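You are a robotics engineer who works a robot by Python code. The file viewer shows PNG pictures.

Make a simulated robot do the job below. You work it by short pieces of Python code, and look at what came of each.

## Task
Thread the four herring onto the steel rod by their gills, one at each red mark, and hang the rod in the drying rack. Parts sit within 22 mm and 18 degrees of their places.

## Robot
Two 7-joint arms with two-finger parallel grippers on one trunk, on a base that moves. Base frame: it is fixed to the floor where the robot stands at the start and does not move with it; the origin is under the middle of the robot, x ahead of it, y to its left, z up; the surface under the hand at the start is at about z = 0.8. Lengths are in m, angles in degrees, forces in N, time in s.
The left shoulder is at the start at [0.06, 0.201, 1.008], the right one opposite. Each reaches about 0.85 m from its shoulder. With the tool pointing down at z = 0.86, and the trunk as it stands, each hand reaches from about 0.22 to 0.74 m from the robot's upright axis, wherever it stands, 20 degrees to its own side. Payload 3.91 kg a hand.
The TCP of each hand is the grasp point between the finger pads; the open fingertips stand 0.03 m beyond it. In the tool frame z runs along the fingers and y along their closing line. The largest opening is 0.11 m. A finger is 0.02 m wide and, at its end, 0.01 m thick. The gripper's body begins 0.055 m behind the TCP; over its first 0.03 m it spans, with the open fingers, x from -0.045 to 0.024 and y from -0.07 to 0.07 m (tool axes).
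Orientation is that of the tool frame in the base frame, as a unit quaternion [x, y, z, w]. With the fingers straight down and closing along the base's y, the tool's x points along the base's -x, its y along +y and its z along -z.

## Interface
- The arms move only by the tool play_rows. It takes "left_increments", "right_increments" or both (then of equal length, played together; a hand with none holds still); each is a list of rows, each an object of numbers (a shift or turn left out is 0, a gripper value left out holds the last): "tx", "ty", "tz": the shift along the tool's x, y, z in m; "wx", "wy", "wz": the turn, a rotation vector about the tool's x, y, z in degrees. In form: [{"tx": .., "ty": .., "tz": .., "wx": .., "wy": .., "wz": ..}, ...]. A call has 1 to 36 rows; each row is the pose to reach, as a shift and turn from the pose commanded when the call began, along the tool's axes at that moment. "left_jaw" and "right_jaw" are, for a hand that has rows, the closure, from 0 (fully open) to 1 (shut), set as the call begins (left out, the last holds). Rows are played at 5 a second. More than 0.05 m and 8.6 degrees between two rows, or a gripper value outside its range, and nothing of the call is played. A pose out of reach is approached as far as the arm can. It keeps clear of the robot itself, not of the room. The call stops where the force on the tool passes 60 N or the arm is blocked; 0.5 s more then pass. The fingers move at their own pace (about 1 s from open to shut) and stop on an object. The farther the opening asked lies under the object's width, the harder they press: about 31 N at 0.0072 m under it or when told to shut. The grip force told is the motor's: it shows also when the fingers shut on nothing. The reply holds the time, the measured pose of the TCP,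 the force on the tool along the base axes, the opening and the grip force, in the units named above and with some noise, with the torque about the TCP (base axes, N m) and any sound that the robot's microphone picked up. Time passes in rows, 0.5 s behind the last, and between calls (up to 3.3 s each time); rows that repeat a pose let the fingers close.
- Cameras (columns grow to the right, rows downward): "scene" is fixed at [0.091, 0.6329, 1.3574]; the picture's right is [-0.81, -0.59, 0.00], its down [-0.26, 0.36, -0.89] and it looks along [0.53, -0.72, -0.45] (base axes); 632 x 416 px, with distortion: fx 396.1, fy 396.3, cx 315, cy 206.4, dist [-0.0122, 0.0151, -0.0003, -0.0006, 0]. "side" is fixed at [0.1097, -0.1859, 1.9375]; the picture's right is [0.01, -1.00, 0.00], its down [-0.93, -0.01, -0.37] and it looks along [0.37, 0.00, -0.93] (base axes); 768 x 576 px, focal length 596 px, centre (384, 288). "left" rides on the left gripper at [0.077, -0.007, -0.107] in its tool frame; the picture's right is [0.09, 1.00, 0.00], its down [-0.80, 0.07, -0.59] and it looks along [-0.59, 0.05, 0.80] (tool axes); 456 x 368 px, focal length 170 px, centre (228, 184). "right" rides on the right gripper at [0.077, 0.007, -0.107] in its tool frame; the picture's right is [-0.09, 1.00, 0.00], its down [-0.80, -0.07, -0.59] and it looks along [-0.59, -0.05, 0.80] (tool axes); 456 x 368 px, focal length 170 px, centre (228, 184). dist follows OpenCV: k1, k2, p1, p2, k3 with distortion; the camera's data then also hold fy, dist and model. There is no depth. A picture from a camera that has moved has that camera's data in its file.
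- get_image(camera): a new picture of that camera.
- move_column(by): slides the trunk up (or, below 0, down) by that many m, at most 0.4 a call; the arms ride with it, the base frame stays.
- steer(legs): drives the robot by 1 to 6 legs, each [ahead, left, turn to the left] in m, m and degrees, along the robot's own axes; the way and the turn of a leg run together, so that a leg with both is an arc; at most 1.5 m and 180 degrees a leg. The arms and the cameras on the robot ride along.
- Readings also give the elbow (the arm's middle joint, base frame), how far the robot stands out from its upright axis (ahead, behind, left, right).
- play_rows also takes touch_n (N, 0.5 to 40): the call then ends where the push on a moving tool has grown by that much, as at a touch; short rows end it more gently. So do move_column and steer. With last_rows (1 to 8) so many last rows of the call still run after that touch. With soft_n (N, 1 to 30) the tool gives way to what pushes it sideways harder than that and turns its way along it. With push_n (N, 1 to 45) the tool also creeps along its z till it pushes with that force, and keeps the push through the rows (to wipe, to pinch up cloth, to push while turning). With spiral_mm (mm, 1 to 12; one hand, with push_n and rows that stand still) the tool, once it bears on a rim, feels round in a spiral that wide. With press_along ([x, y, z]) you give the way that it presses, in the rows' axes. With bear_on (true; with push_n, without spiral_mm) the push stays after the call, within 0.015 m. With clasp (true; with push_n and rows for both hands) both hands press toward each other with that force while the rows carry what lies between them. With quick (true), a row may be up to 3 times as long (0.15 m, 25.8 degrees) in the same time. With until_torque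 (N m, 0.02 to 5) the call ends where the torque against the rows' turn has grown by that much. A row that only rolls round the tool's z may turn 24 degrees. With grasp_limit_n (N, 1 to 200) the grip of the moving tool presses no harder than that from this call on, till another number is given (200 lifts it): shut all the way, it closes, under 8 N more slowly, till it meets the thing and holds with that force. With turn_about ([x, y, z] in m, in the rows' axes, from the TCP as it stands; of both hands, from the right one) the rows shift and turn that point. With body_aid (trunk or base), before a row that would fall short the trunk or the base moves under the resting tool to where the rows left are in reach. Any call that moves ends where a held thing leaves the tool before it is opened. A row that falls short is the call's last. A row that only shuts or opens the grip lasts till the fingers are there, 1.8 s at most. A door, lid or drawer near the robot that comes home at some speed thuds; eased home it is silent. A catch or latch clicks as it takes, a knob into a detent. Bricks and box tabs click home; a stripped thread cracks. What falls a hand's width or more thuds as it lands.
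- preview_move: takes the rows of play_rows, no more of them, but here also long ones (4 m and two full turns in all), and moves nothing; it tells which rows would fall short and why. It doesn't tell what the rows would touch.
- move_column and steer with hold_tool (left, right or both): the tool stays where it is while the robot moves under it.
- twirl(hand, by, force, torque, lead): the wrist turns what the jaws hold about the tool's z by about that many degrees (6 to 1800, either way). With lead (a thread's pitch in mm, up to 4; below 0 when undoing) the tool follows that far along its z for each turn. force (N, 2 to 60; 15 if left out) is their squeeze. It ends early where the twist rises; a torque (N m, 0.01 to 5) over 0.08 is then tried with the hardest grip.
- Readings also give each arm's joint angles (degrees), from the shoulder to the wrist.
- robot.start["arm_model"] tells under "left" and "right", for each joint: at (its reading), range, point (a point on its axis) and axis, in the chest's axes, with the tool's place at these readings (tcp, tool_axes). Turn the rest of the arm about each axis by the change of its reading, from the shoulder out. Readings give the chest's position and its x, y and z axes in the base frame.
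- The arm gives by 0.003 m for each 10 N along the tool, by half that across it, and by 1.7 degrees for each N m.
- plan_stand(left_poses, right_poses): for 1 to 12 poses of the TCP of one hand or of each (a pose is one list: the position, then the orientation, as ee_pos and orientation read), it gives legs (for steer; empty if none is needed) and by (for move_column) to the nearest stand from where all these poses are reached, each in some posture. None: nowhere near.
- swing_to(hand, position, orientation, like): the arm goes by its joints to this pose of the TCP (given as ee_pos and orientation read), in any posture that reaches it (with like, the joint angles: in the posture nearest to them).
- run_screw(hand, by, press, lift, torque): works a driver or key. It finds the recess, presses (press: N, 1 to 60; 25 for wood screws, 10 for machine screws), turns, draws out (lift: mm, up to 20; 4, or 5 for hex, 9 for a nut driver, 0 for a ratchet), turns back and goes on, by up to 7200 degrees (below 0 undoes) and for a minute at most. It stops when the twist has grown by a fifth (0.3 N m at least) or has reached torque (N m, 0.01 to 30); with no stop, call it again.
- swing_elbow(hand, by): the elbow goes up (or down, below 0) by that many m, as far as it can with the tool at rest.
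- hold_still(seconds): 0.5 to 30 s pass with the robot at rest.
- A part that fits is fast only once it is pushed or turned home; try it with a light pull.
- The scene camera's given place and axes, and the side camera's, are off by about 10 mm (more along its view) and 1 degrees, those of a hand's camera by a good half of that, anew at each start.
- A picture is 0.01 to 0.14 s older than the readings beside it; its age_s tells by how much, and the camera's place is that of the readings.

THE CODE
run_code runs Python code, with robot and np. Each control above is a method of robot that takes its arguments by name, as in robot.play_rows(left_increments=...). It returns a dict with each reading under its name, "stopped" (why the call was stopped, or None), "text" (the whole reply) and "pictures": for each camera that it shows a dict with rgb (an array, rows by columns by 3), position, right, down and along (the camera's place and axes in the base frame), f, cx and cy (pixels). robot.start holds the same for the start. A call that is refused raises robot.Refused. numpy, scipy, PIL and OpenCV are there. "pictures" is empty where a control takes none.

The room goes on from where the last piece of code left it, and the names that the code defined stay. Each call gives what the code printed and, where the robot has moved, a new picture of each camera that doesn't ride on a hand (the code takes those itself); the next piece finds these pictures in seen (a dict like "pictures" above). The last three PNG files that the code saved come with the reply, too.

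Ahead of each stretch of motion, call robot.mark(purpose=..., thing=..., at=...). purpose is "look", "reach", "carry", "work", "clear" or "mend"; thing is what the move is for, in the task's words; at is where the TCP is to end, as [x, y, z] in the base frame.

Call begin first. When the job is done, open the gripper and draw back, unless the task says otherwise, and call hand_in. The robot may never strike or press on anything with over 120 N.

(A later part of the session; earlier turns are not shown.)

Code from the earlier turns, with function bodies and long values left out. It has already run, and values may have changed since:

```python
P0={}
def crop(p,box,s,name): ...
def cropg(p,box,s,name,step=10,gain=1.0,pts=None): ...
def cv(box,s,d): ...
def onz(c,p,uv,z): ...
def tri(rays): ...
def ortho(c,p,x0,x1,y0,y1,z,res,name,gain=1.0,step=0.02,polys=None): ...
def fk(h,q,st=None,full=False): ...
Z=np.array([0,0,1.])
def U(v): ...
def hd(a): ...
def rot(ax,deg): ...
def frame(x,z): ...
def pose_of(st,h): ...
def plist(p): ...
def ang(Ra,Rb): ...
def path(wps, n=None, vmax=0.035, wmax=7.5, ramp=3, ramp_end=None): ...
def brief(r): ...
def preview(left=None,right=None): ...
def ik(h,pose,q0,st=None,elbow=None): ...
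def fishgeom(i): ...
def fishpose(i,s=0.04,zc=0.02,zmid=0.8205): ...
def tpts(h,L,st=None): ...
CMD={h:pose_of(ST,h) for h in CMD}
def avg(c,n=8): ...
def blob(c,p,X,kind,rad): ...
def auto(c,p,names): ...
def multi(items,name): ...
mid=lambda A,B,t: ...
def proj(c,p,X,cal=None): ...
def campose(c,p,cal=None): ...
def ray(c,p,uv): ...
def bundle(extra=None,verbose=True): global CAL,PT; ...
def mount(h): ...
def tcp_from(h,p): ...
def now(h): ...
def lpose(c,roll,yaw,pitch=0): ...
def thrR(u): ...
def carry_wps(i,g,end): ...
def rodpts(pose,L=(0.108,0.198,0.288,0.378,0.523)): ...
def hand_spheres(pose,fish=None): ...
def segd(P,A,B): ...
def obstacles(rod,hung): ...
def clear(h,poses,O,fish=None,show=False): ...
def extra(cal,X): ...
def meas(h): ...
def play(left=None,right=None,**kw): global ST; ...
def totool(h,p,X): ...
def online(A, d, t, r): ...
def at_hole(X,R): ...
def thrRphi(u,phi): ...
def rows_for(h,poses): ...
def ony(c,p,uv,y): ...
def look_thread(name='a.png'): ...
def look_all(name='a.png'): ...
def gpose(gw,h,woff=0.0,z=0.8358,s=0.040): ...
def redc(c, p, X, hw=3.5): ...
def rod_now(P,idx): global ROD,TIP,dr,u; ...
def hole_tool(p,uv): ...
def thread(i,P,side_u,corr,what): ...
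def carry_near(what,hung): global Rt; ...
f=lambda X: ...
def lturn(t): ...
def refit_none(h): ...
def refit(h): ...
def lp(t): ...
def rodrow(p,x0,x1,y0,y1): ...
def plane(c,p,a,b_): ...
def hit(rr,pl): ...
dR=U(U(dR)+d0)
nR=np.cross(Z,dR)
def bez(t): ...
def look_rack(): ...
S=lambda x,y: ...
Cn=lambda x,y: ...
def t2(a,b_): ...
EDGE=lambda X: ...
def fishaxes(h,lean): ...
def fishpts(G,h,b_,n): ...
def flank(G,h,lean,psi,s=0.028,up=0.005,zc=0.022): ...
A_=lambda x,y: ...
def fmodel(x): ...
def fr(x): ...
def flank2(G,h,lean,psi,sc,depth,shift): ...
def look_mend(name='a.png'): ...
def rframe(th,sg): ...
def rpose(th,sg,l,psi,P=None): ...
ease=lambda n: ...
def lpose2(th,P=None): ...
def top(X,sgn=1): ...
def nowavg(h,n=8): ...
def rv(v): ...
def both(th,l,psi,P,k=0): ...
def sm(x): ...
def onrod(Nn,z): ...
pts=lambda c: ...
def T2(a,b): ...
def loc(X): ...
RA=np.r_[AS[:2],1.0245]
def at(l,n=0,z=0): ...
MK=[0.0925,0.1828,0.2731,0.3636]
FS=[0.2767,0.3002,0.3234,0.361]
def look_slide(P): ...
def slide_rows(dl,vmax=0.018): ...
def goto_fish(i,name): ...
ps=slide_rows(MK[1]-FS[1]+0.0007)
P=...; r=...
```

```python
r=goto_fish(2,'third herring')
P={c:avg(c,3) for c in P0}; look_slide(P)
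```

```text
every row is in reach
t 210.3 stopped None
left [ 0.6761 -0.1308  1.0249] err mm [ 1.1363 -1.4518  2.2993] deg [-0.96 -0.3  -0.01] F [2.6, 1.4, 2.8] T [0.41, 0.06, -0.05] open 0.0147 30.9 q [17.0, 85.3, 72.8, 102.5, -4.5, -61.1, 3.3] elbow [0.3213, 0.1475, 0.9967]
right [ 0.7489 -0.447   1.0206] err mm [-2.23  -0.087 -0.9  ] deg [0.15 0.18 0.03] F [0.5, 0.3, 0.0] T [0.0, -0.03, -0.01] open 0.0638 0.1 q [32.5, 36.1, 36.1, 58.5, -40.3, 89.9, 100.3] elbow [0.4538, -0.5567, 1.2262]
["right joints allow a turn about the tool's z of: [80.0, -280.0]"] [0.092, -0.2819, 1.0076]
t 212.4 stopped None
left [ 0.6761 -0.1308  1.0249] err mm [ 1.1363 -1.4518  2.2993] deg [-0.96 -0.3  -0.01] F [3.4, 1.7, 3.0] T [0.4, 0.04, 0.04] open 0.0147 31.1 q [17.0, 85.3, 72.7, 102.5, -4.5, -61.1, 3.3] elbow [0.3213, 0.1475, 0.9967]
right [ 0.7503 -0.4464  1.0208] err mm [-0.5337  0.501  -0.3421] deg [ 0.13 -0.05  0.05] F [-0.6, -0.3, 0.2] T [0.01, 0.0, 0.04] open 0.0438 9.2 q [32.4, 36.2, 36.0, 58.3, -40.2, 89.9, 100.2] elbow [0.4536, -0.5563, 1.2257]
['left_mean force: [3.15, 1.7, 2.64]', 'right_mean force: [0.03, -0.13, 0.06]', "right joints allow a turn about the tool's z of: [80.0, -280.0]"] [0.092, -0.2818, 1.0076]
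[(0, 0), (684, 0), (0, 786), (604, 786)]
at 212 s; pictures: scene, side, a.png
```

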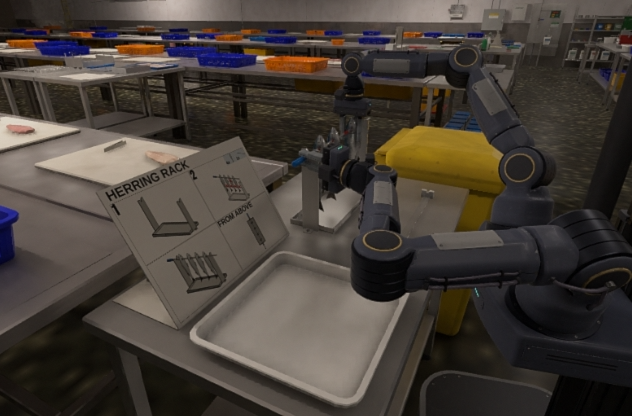

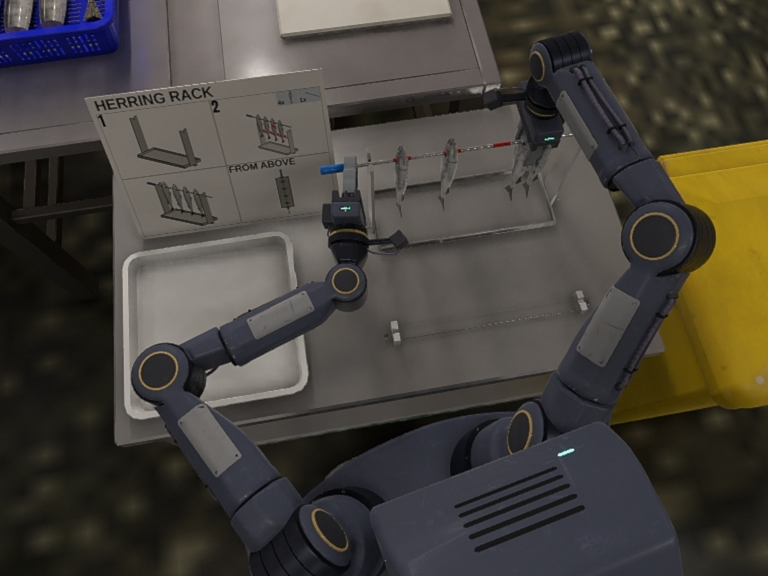

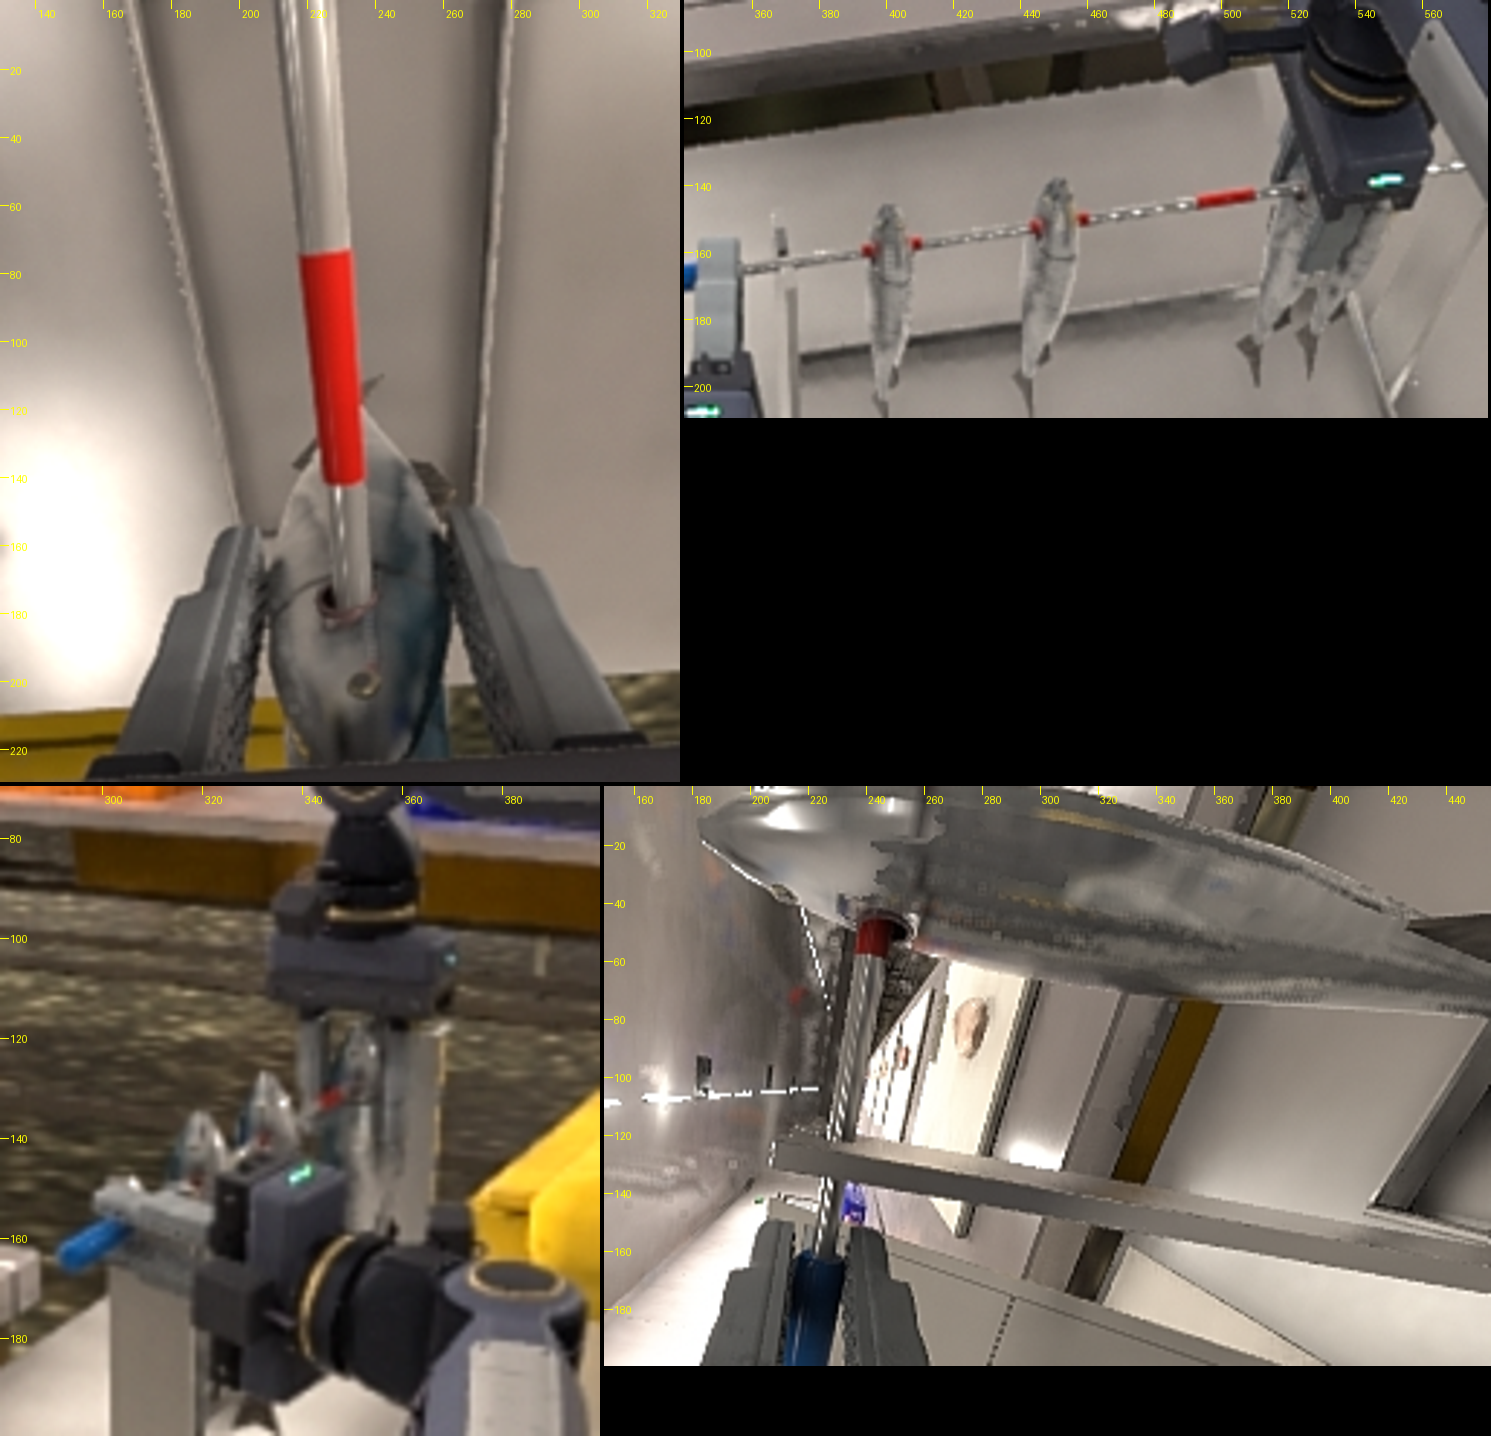

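```python
for uv in [(225.5,73.5),(230.5,142),(233,178)]: print(np.round(online(RA,dR,*ray('right',P['right'],uv)),4))
ps=slide_rows(MK[2]-FS[2],vmax=0.013); r=preview(right=ps)
if r['text'].startswith('every'):
    robot.mark(purpose='mend',thing='third herring',at=[float(x) for x in ps[-1][0]])
    r=play(right=ps)
    P={c:avg(c,3) for c in P0}; look_slide(P)
```

```text
[0.256  0.0026]
[0.2888 0.0032]
[0.3138 0.0037]
every row is in reach
t 214.3 stopped None
left [ 0.6759 -0.1309  1.0249] err mm [ 0.9363 -1.5518  2.2993] deg [-1.01 -0.24  0.04] F [2.8, 2.4, 1.8] T [0.45, 0.06, 0.05] open 0.0146 31.0 q [16.9, 85.3, 72.8, 102.4, -4.4, -61.2, 3.2] elbow [0.3208, 0.1448, 0.9995]
right [ 0.7429 -0.3978  1.0216] err mm [ 1.0707 -0.3601  0.3518] deg [0.01 0.01 0.06] F [-1.8, -1.5, -1.3] T [0.01, -0.03, -0.02] open 0.0436 8.1 q [27.7, 37.3, 37.3, 59.7, -41.5, 90.4, 106.8] elbow [0.4644, -0.5388, 1.2263]
["right joints allow a turn about the tool's z of: [70.0, -290.0]"] [0.0921, -0.2836, 1.0071]
[(0, 0), (684, 0), (0, 786), (604, 786)]
at 214 s; pictures: scene, side, a.png
```

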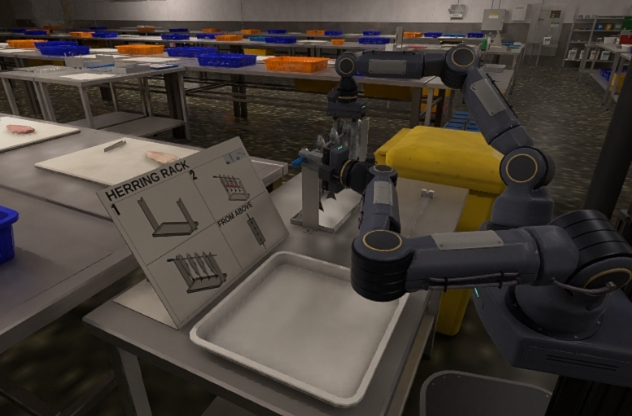

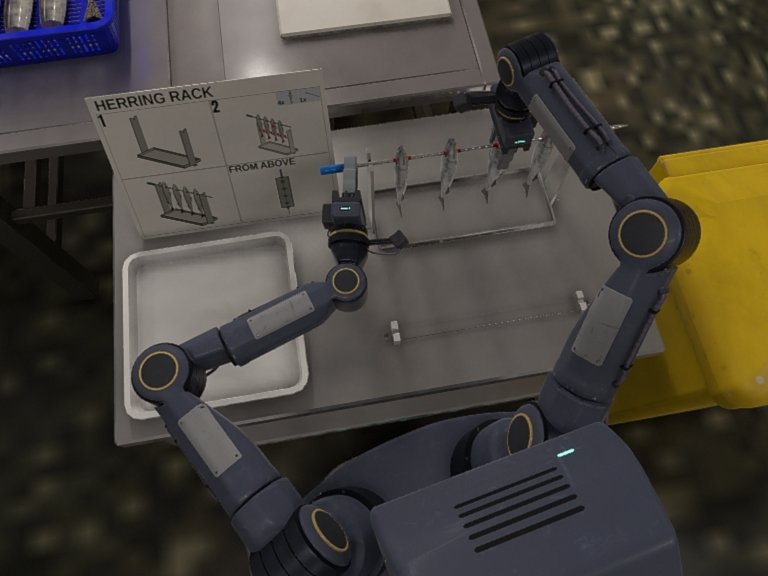

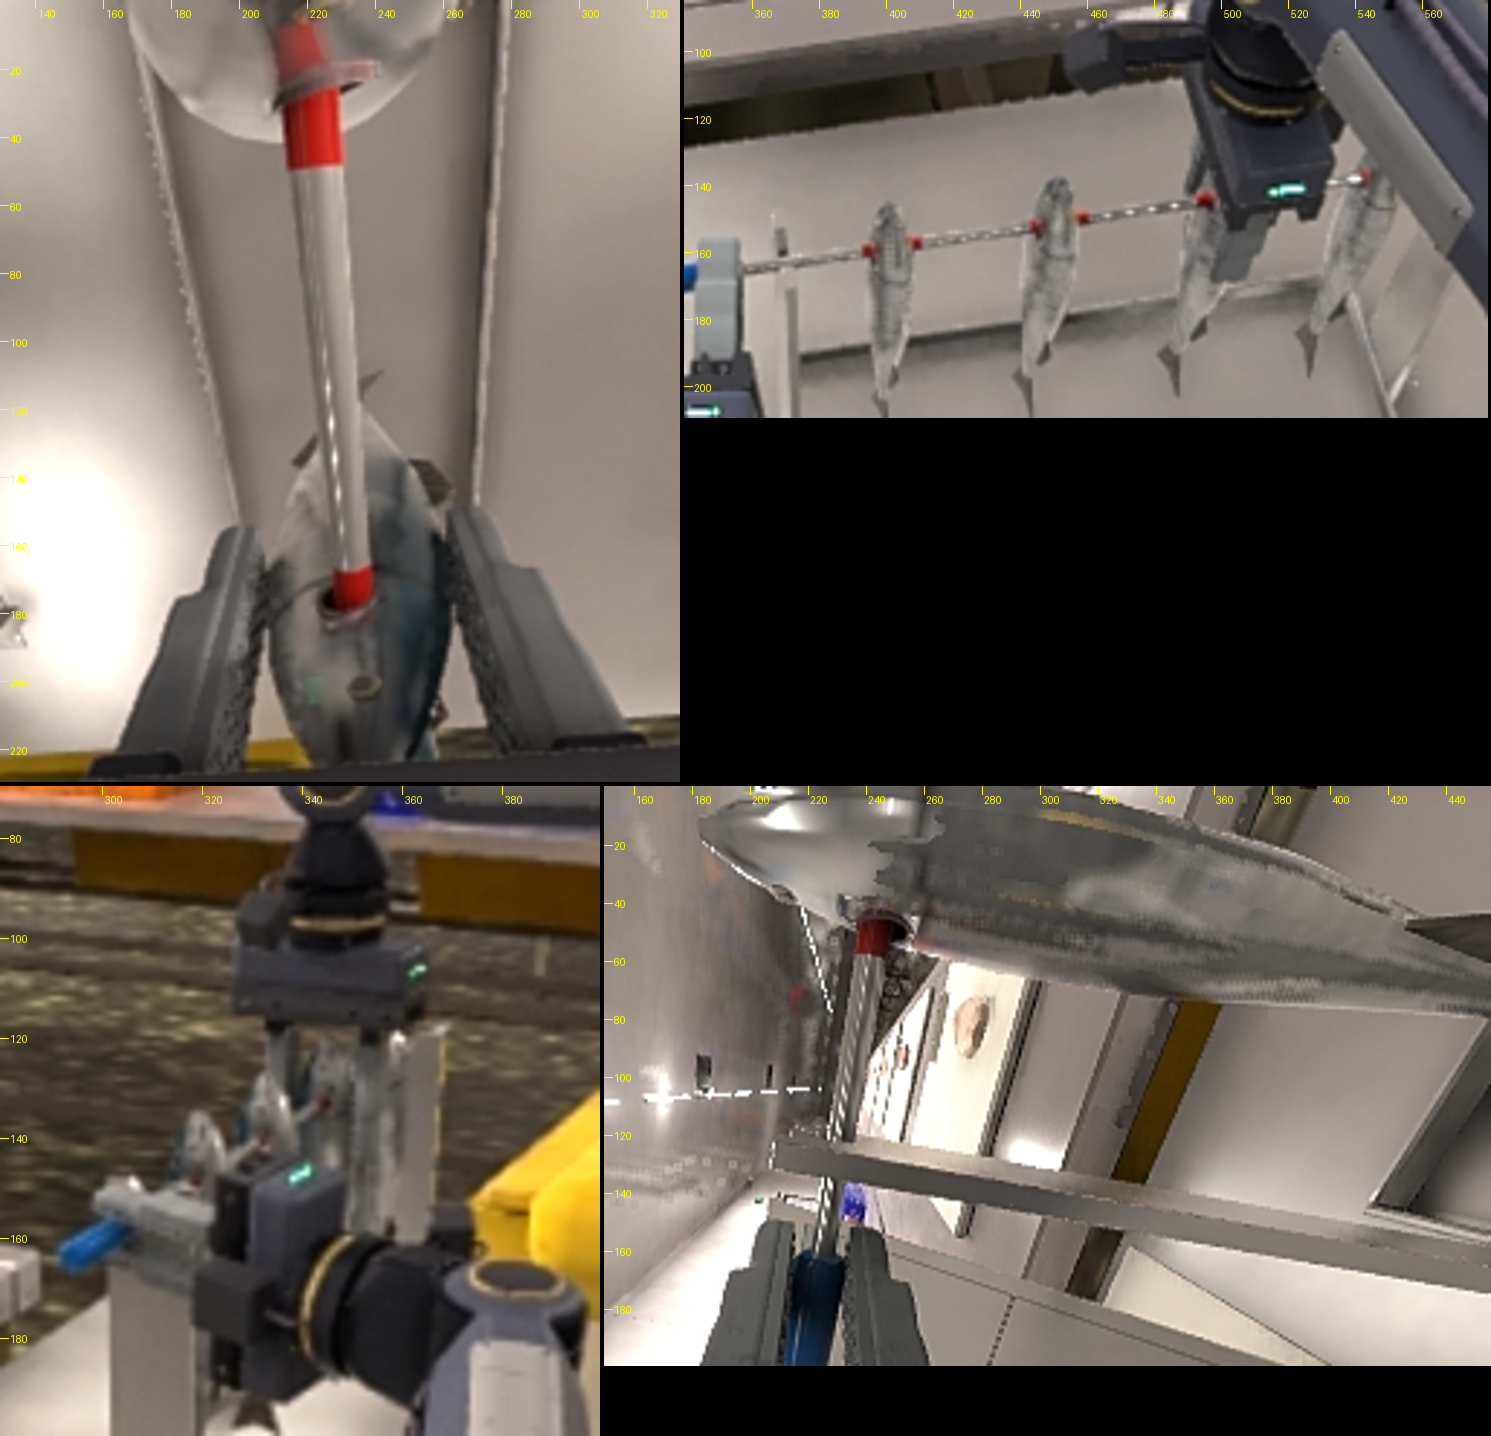

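```python
cr=CMD['right']; cl=CMD['left']
wr=[cr,(cr[0]+0.05*Z,cr[1]),(cr[0]+0.10*Z-0.025*nR,cr[1]),(cr[0]+0.135*Z-0.16*nR+0.03*dR,cr[1])]
zl=cl[1][:,2].copy(); zl[2]=0; zl/=np.linalg.norm(zl)
wl=[cl,(cl[0]-0.05*zl,cl[1]),(cl[0]-0.14*zl-0.04*dR+0.02*Z,cl[1])]
pr=[cr]*5+path(wr,n=14,vmax=0.03); pl=[cl]*5+path(wl,n=14,vmax=0.03)
r=preview(pl,pr)
if r['text'].startswith('every'):
    robot.mark(purpose='clear',thing='steel rod with the four herring',at=[float(x) for x in pr[-1][0]])
    r=play(pl,pr,left_jaw=0.0,right_jaw=0.0)
    P={c:avg(c,4) for c in P0}
    multi([(P['side'],(310,95,650,260),4.4,dict(gain=1.6,step=20)),(P['scene'],(260,85,400,245),4.4,dict(gain=1.8,step=20)),(P['left'],(130,0,456,260),2.7,dict(step=20))],'a.png')
    cropg(P['right'],(0,0,456,368),3,'b.png',step=20,gain=1.3)
```

```text
every row is in reach
t 221.2 stopped None
left [ 0.5294 -0.0911  1.0422] err mm [ 1.5633 -2.6204 -0.4007] deg [-0.62 -0.3   0.11] F [0.2, -0.3, -0.3] T [0.0, 0.03, 0.0] open 0.1096 0.0 q [32.9, 77.1, 77.8, 133.2, 0.4, -74.6, 1.9] elbow [0.2424, 0.2134, 1.0156]
right [ 0.5902 -0.4538  1.157 ] err mm [0.3184 1.665  0.6881] deg [-0.13 -0.17  0.15] F [0.2, -1.0, -1.1] T [0.03, -0.01, -0.01] open 0.11 0.0 q [37.4, 4.9, 37.4, 76.9, -23.4, 98.3, 99.2] elbow [0.2973, -0.5591, 1.3195]
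["left joints allow a turn about the tool's z of: [330.0, -210.0]", "right joints allow a turn about the tool's z of: [70.0, -290.0]"] [0.0902, -0.2837, 1.0072]
[(0, 0), (0, 730), (620, 730)]
at 221 s; pictures: scene, side, a.png, b.png
```

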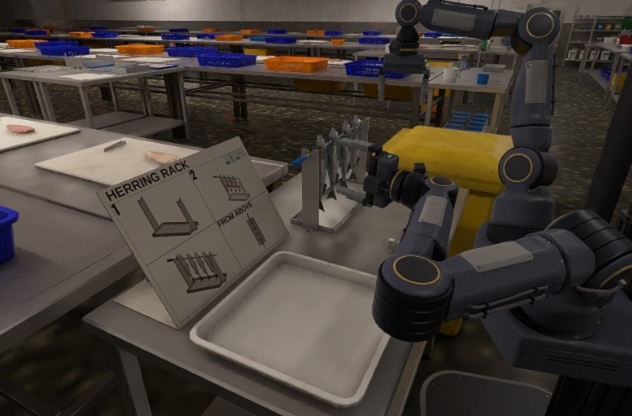

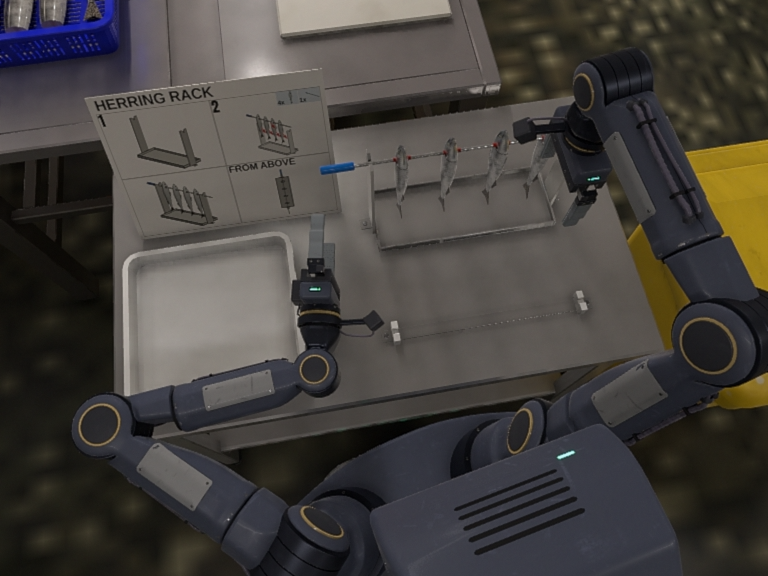

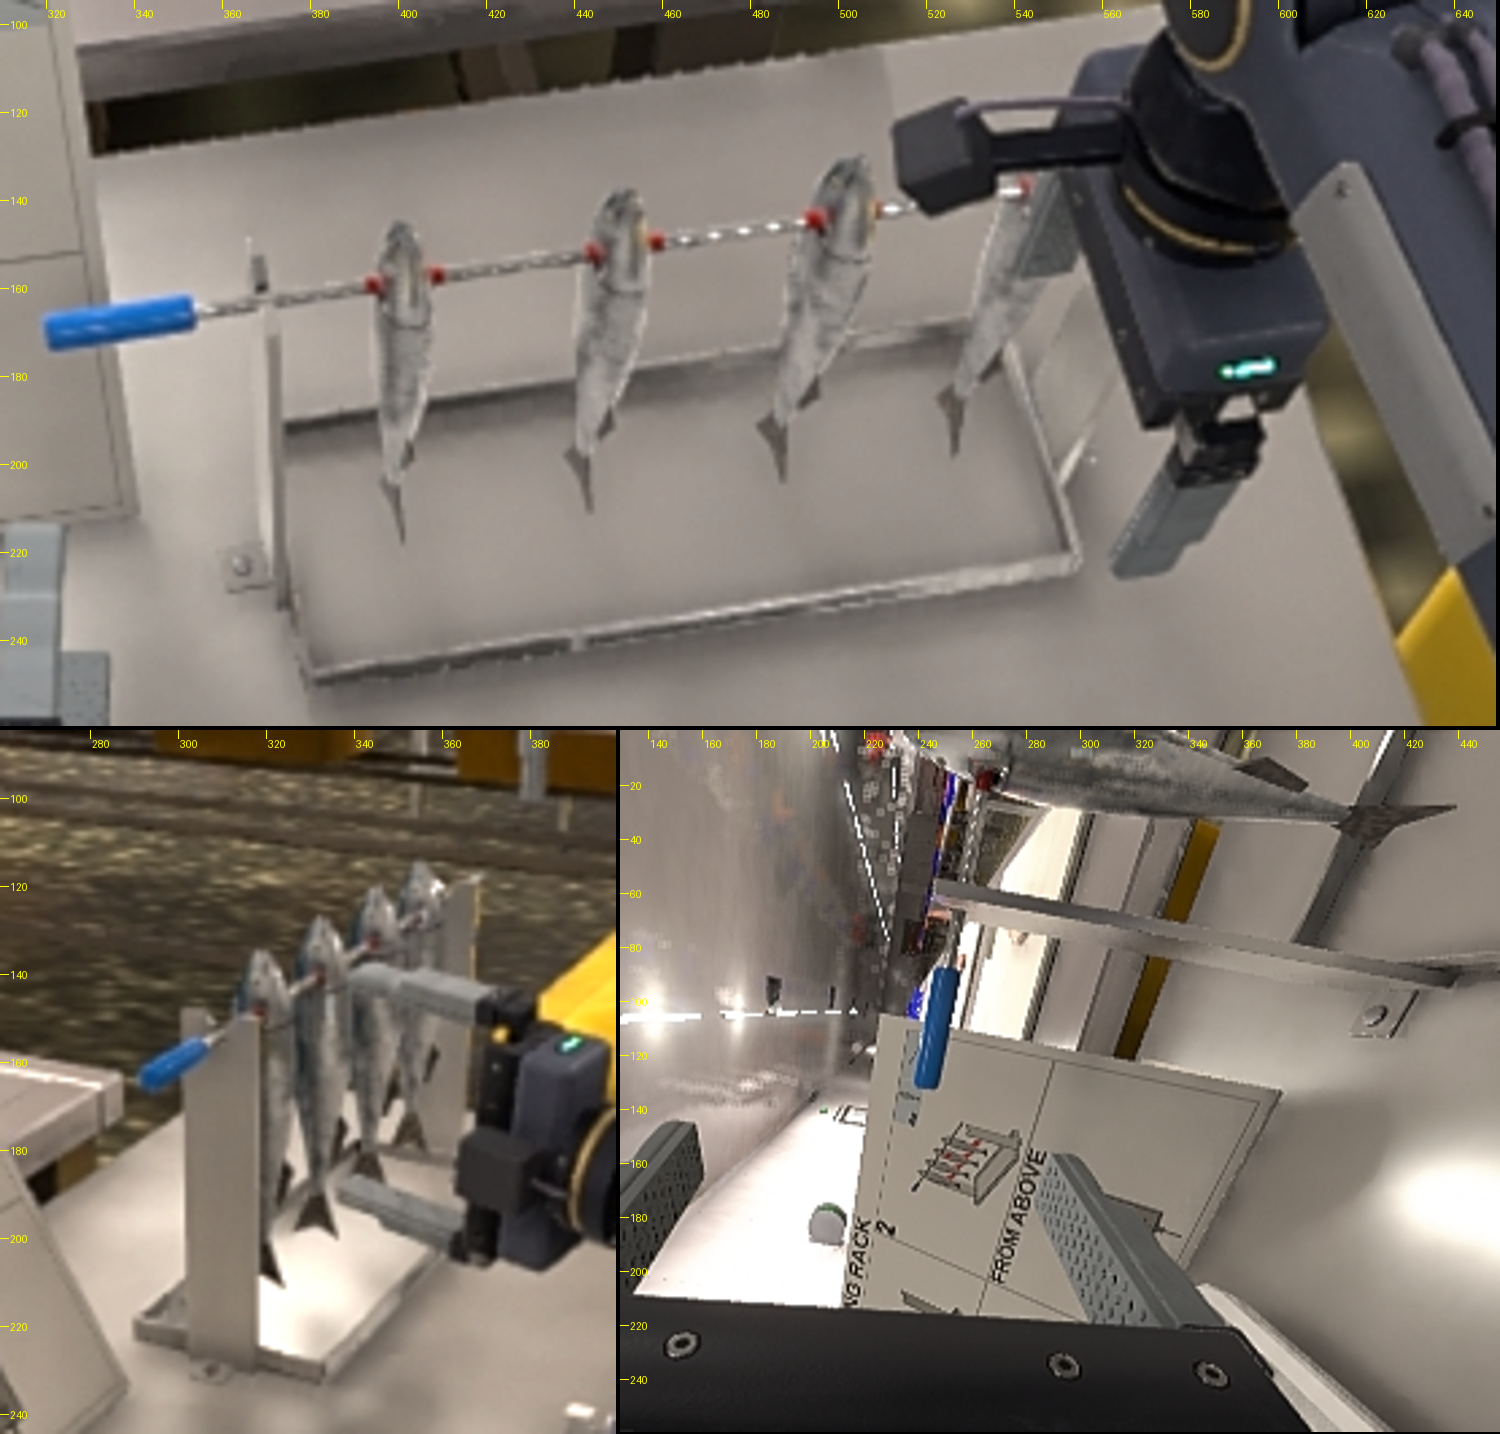

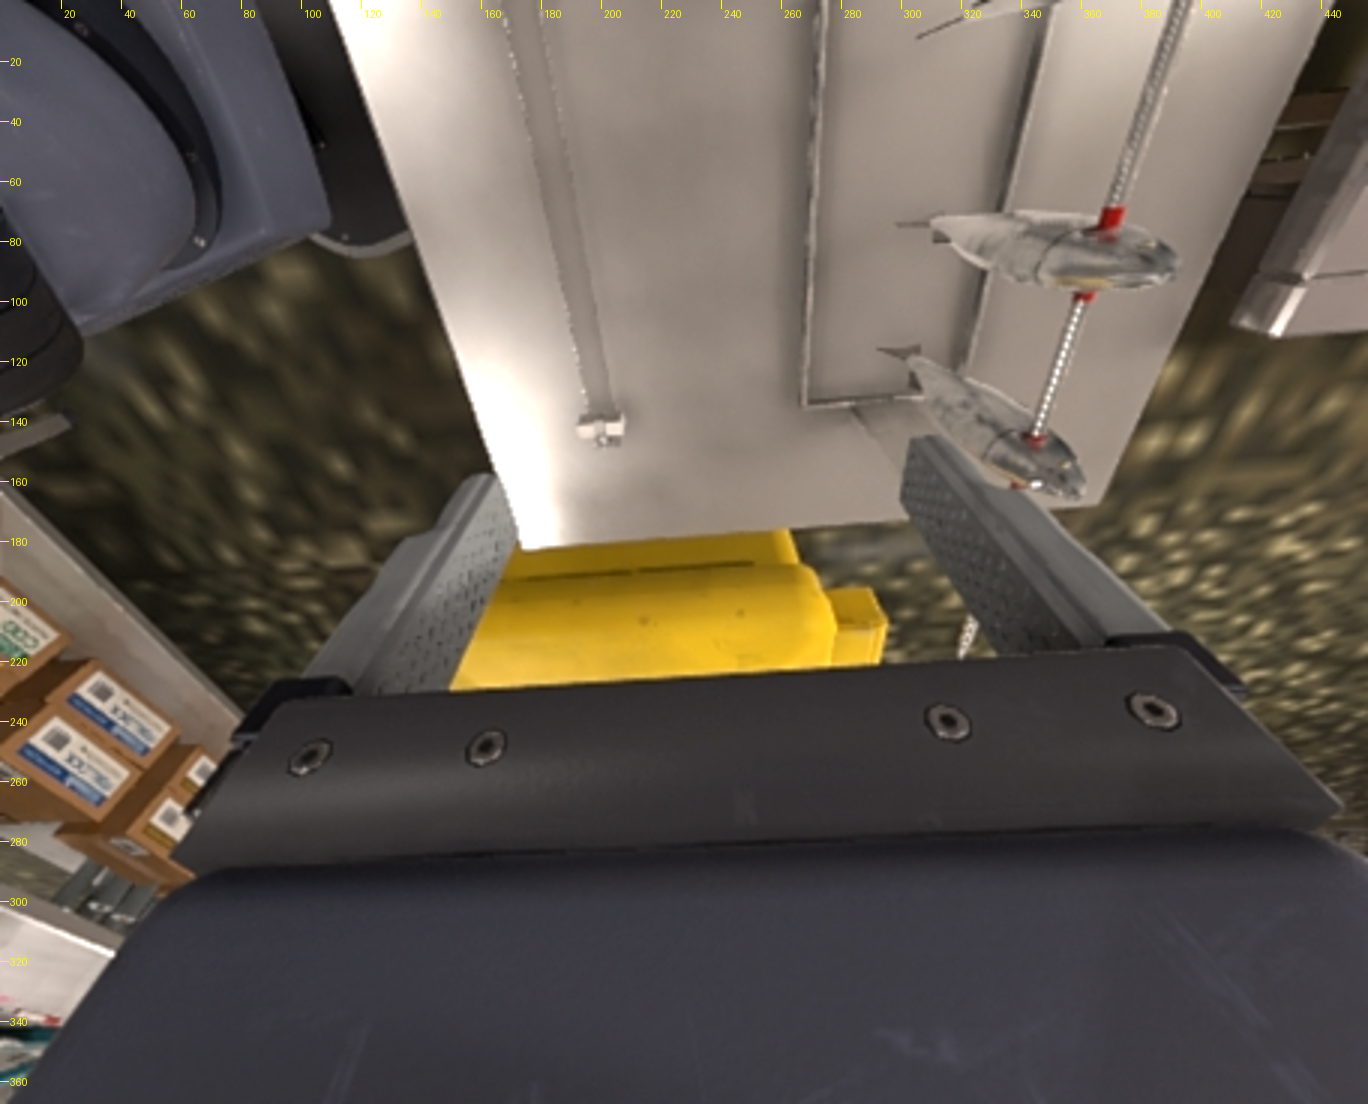

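```python
P={c:avg(c,6) for c in P0}
S=robot.start['pictures']
multi([(S['side'],(70,50,700,460),1.18,dict(gain=1.6,step=50)),(P['side'],(70,50,700,460),1.18,dict(gain=1.6,step=50)),(P['side'],(85,65,345,245),3.6,dict(gain=1.6,step=50)),(P['scene'],(285,105,375,235),5,dict(gain=1.8,step=20))],'a.png')
multi([(S['scene'],(60,90,520,416),1.6,dict(gain=1.6,step=50)),(P['scene'],(60,90,520,416),1.6,dict(gain=1.6,step=50)),(P['left'],(225,0,315,135),6,dict(step=10)),(P['right'],(290,55,410,180),6.5,dict(step=10,gain=1.3))],'b.png')
```

```text
[(0, 0), (747, 0), (0, 487), (940, 487)]
[(0, 0), (740, 0), (0, 525), (544, 525)]
at 221 s; pictures: a.png, b.png
```

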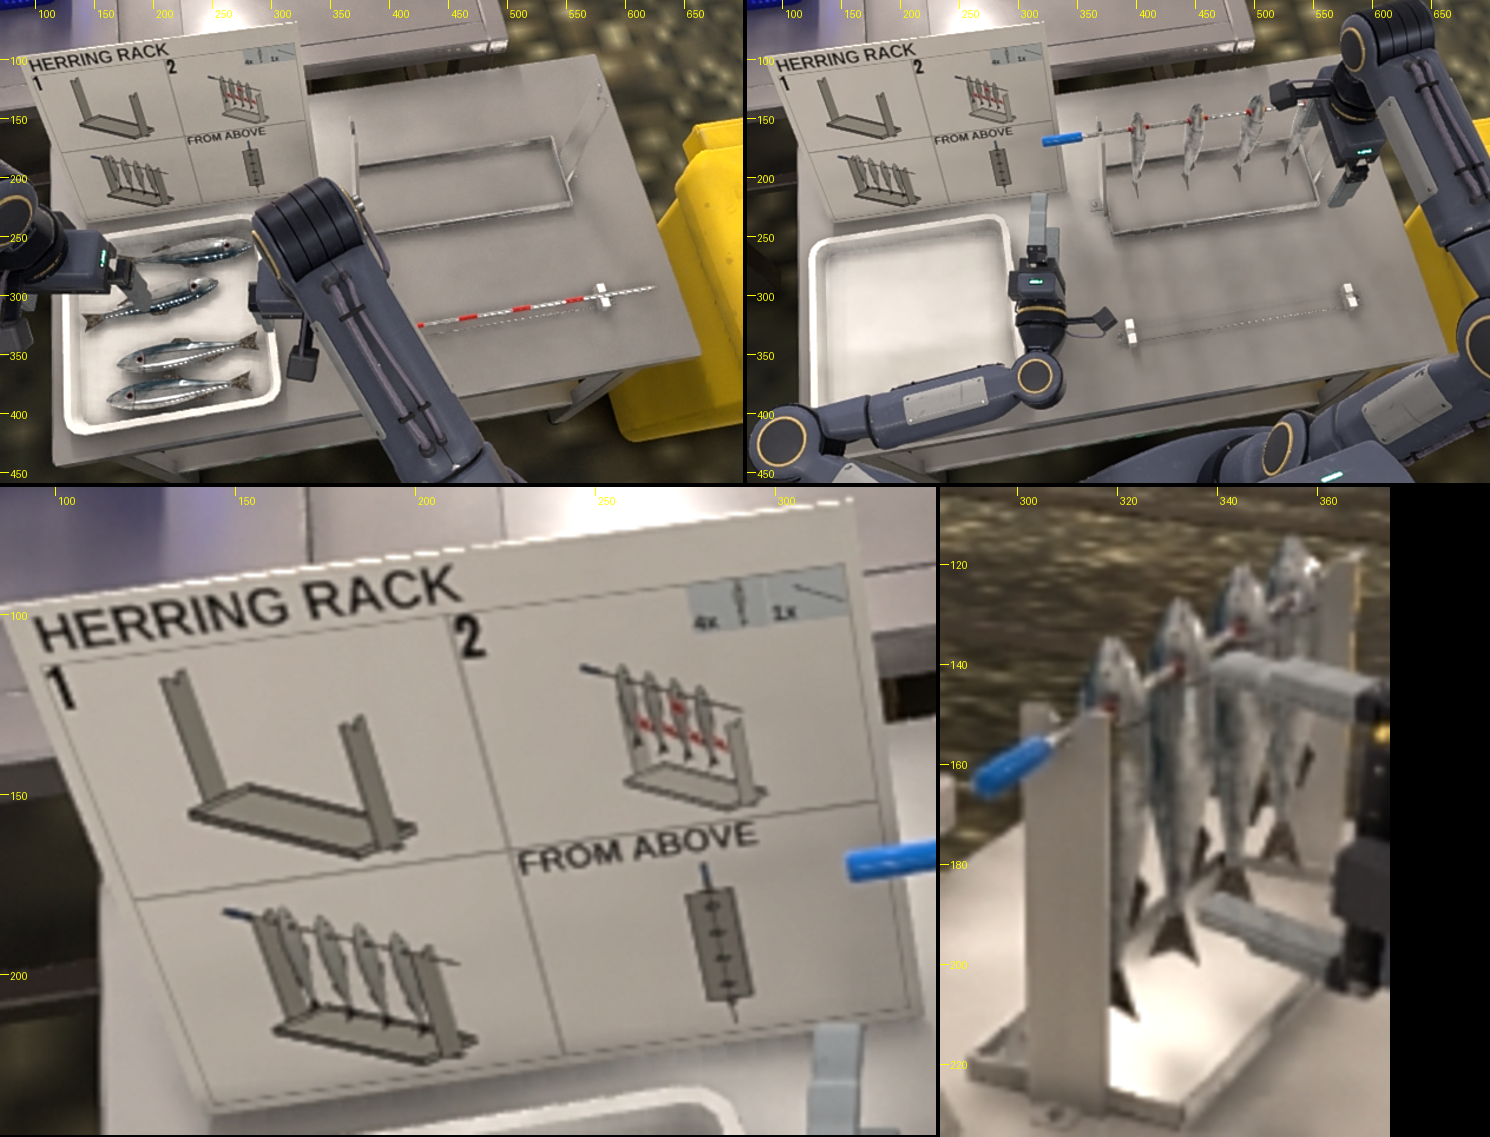

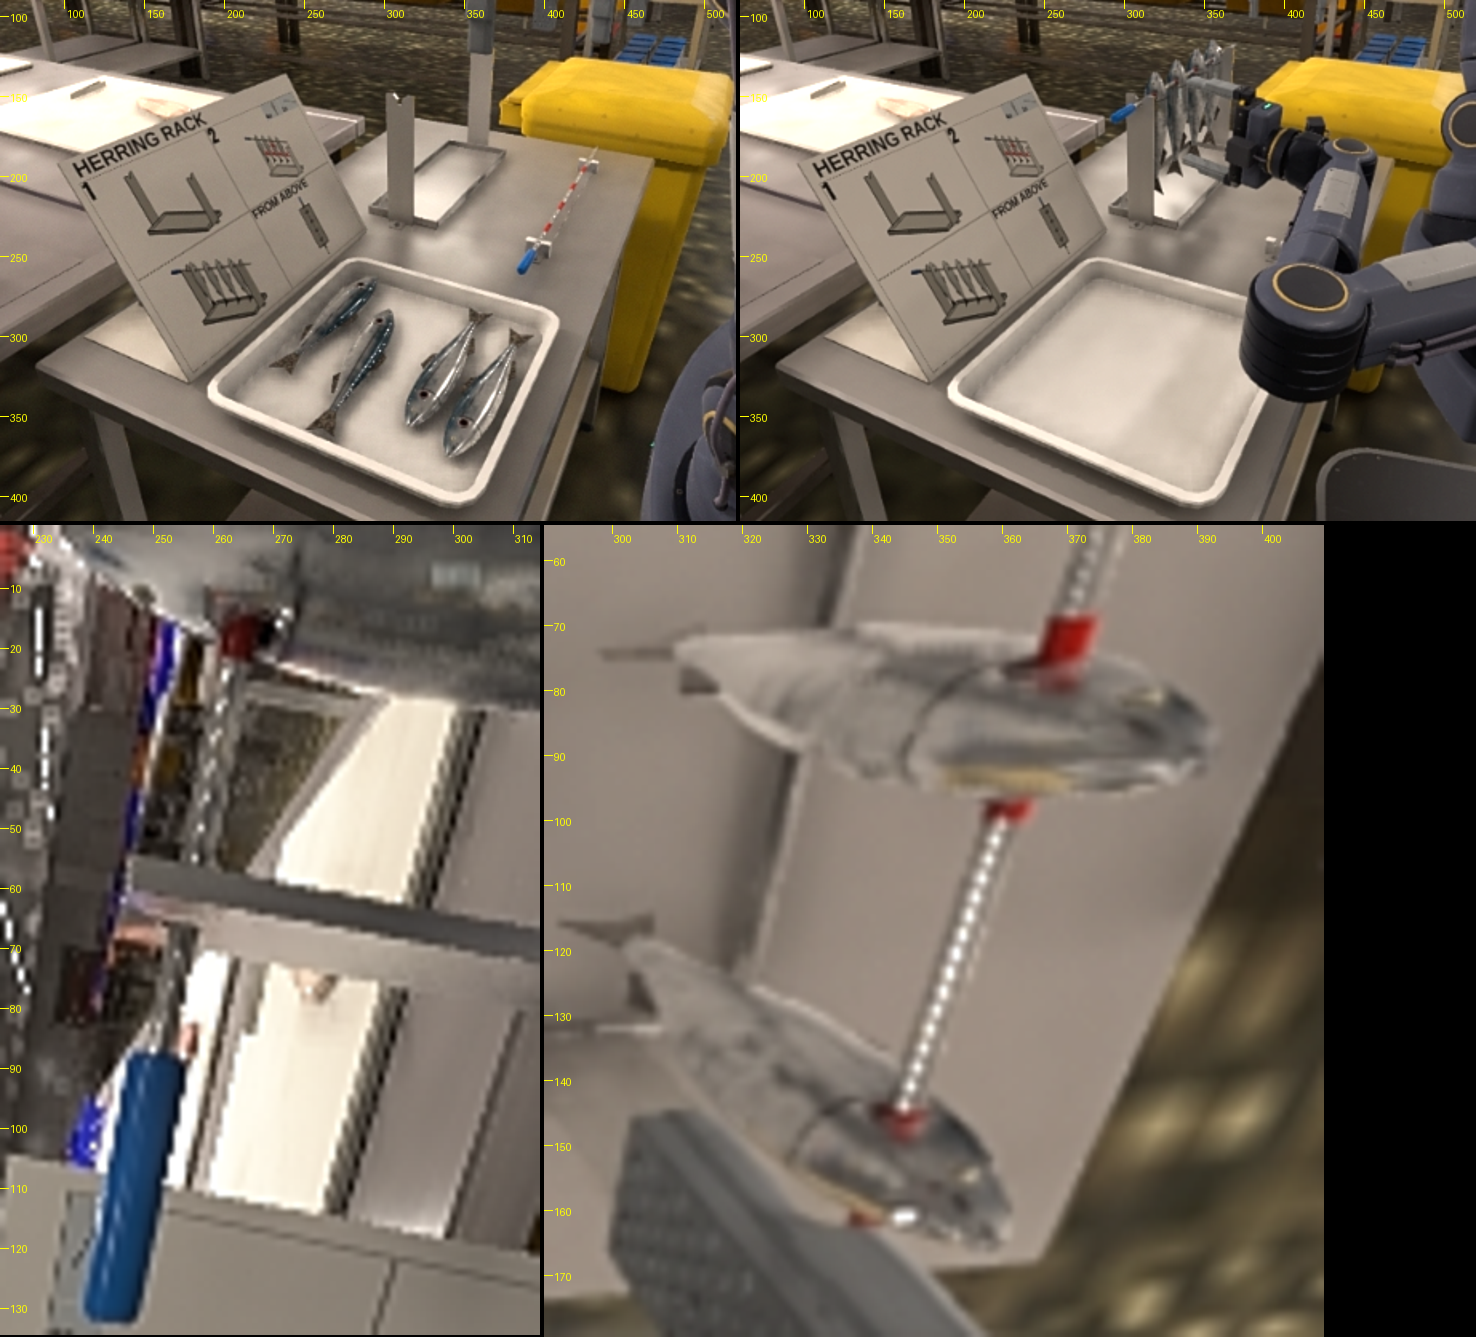

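Request:
hand_in()

```text
Handed in.
```

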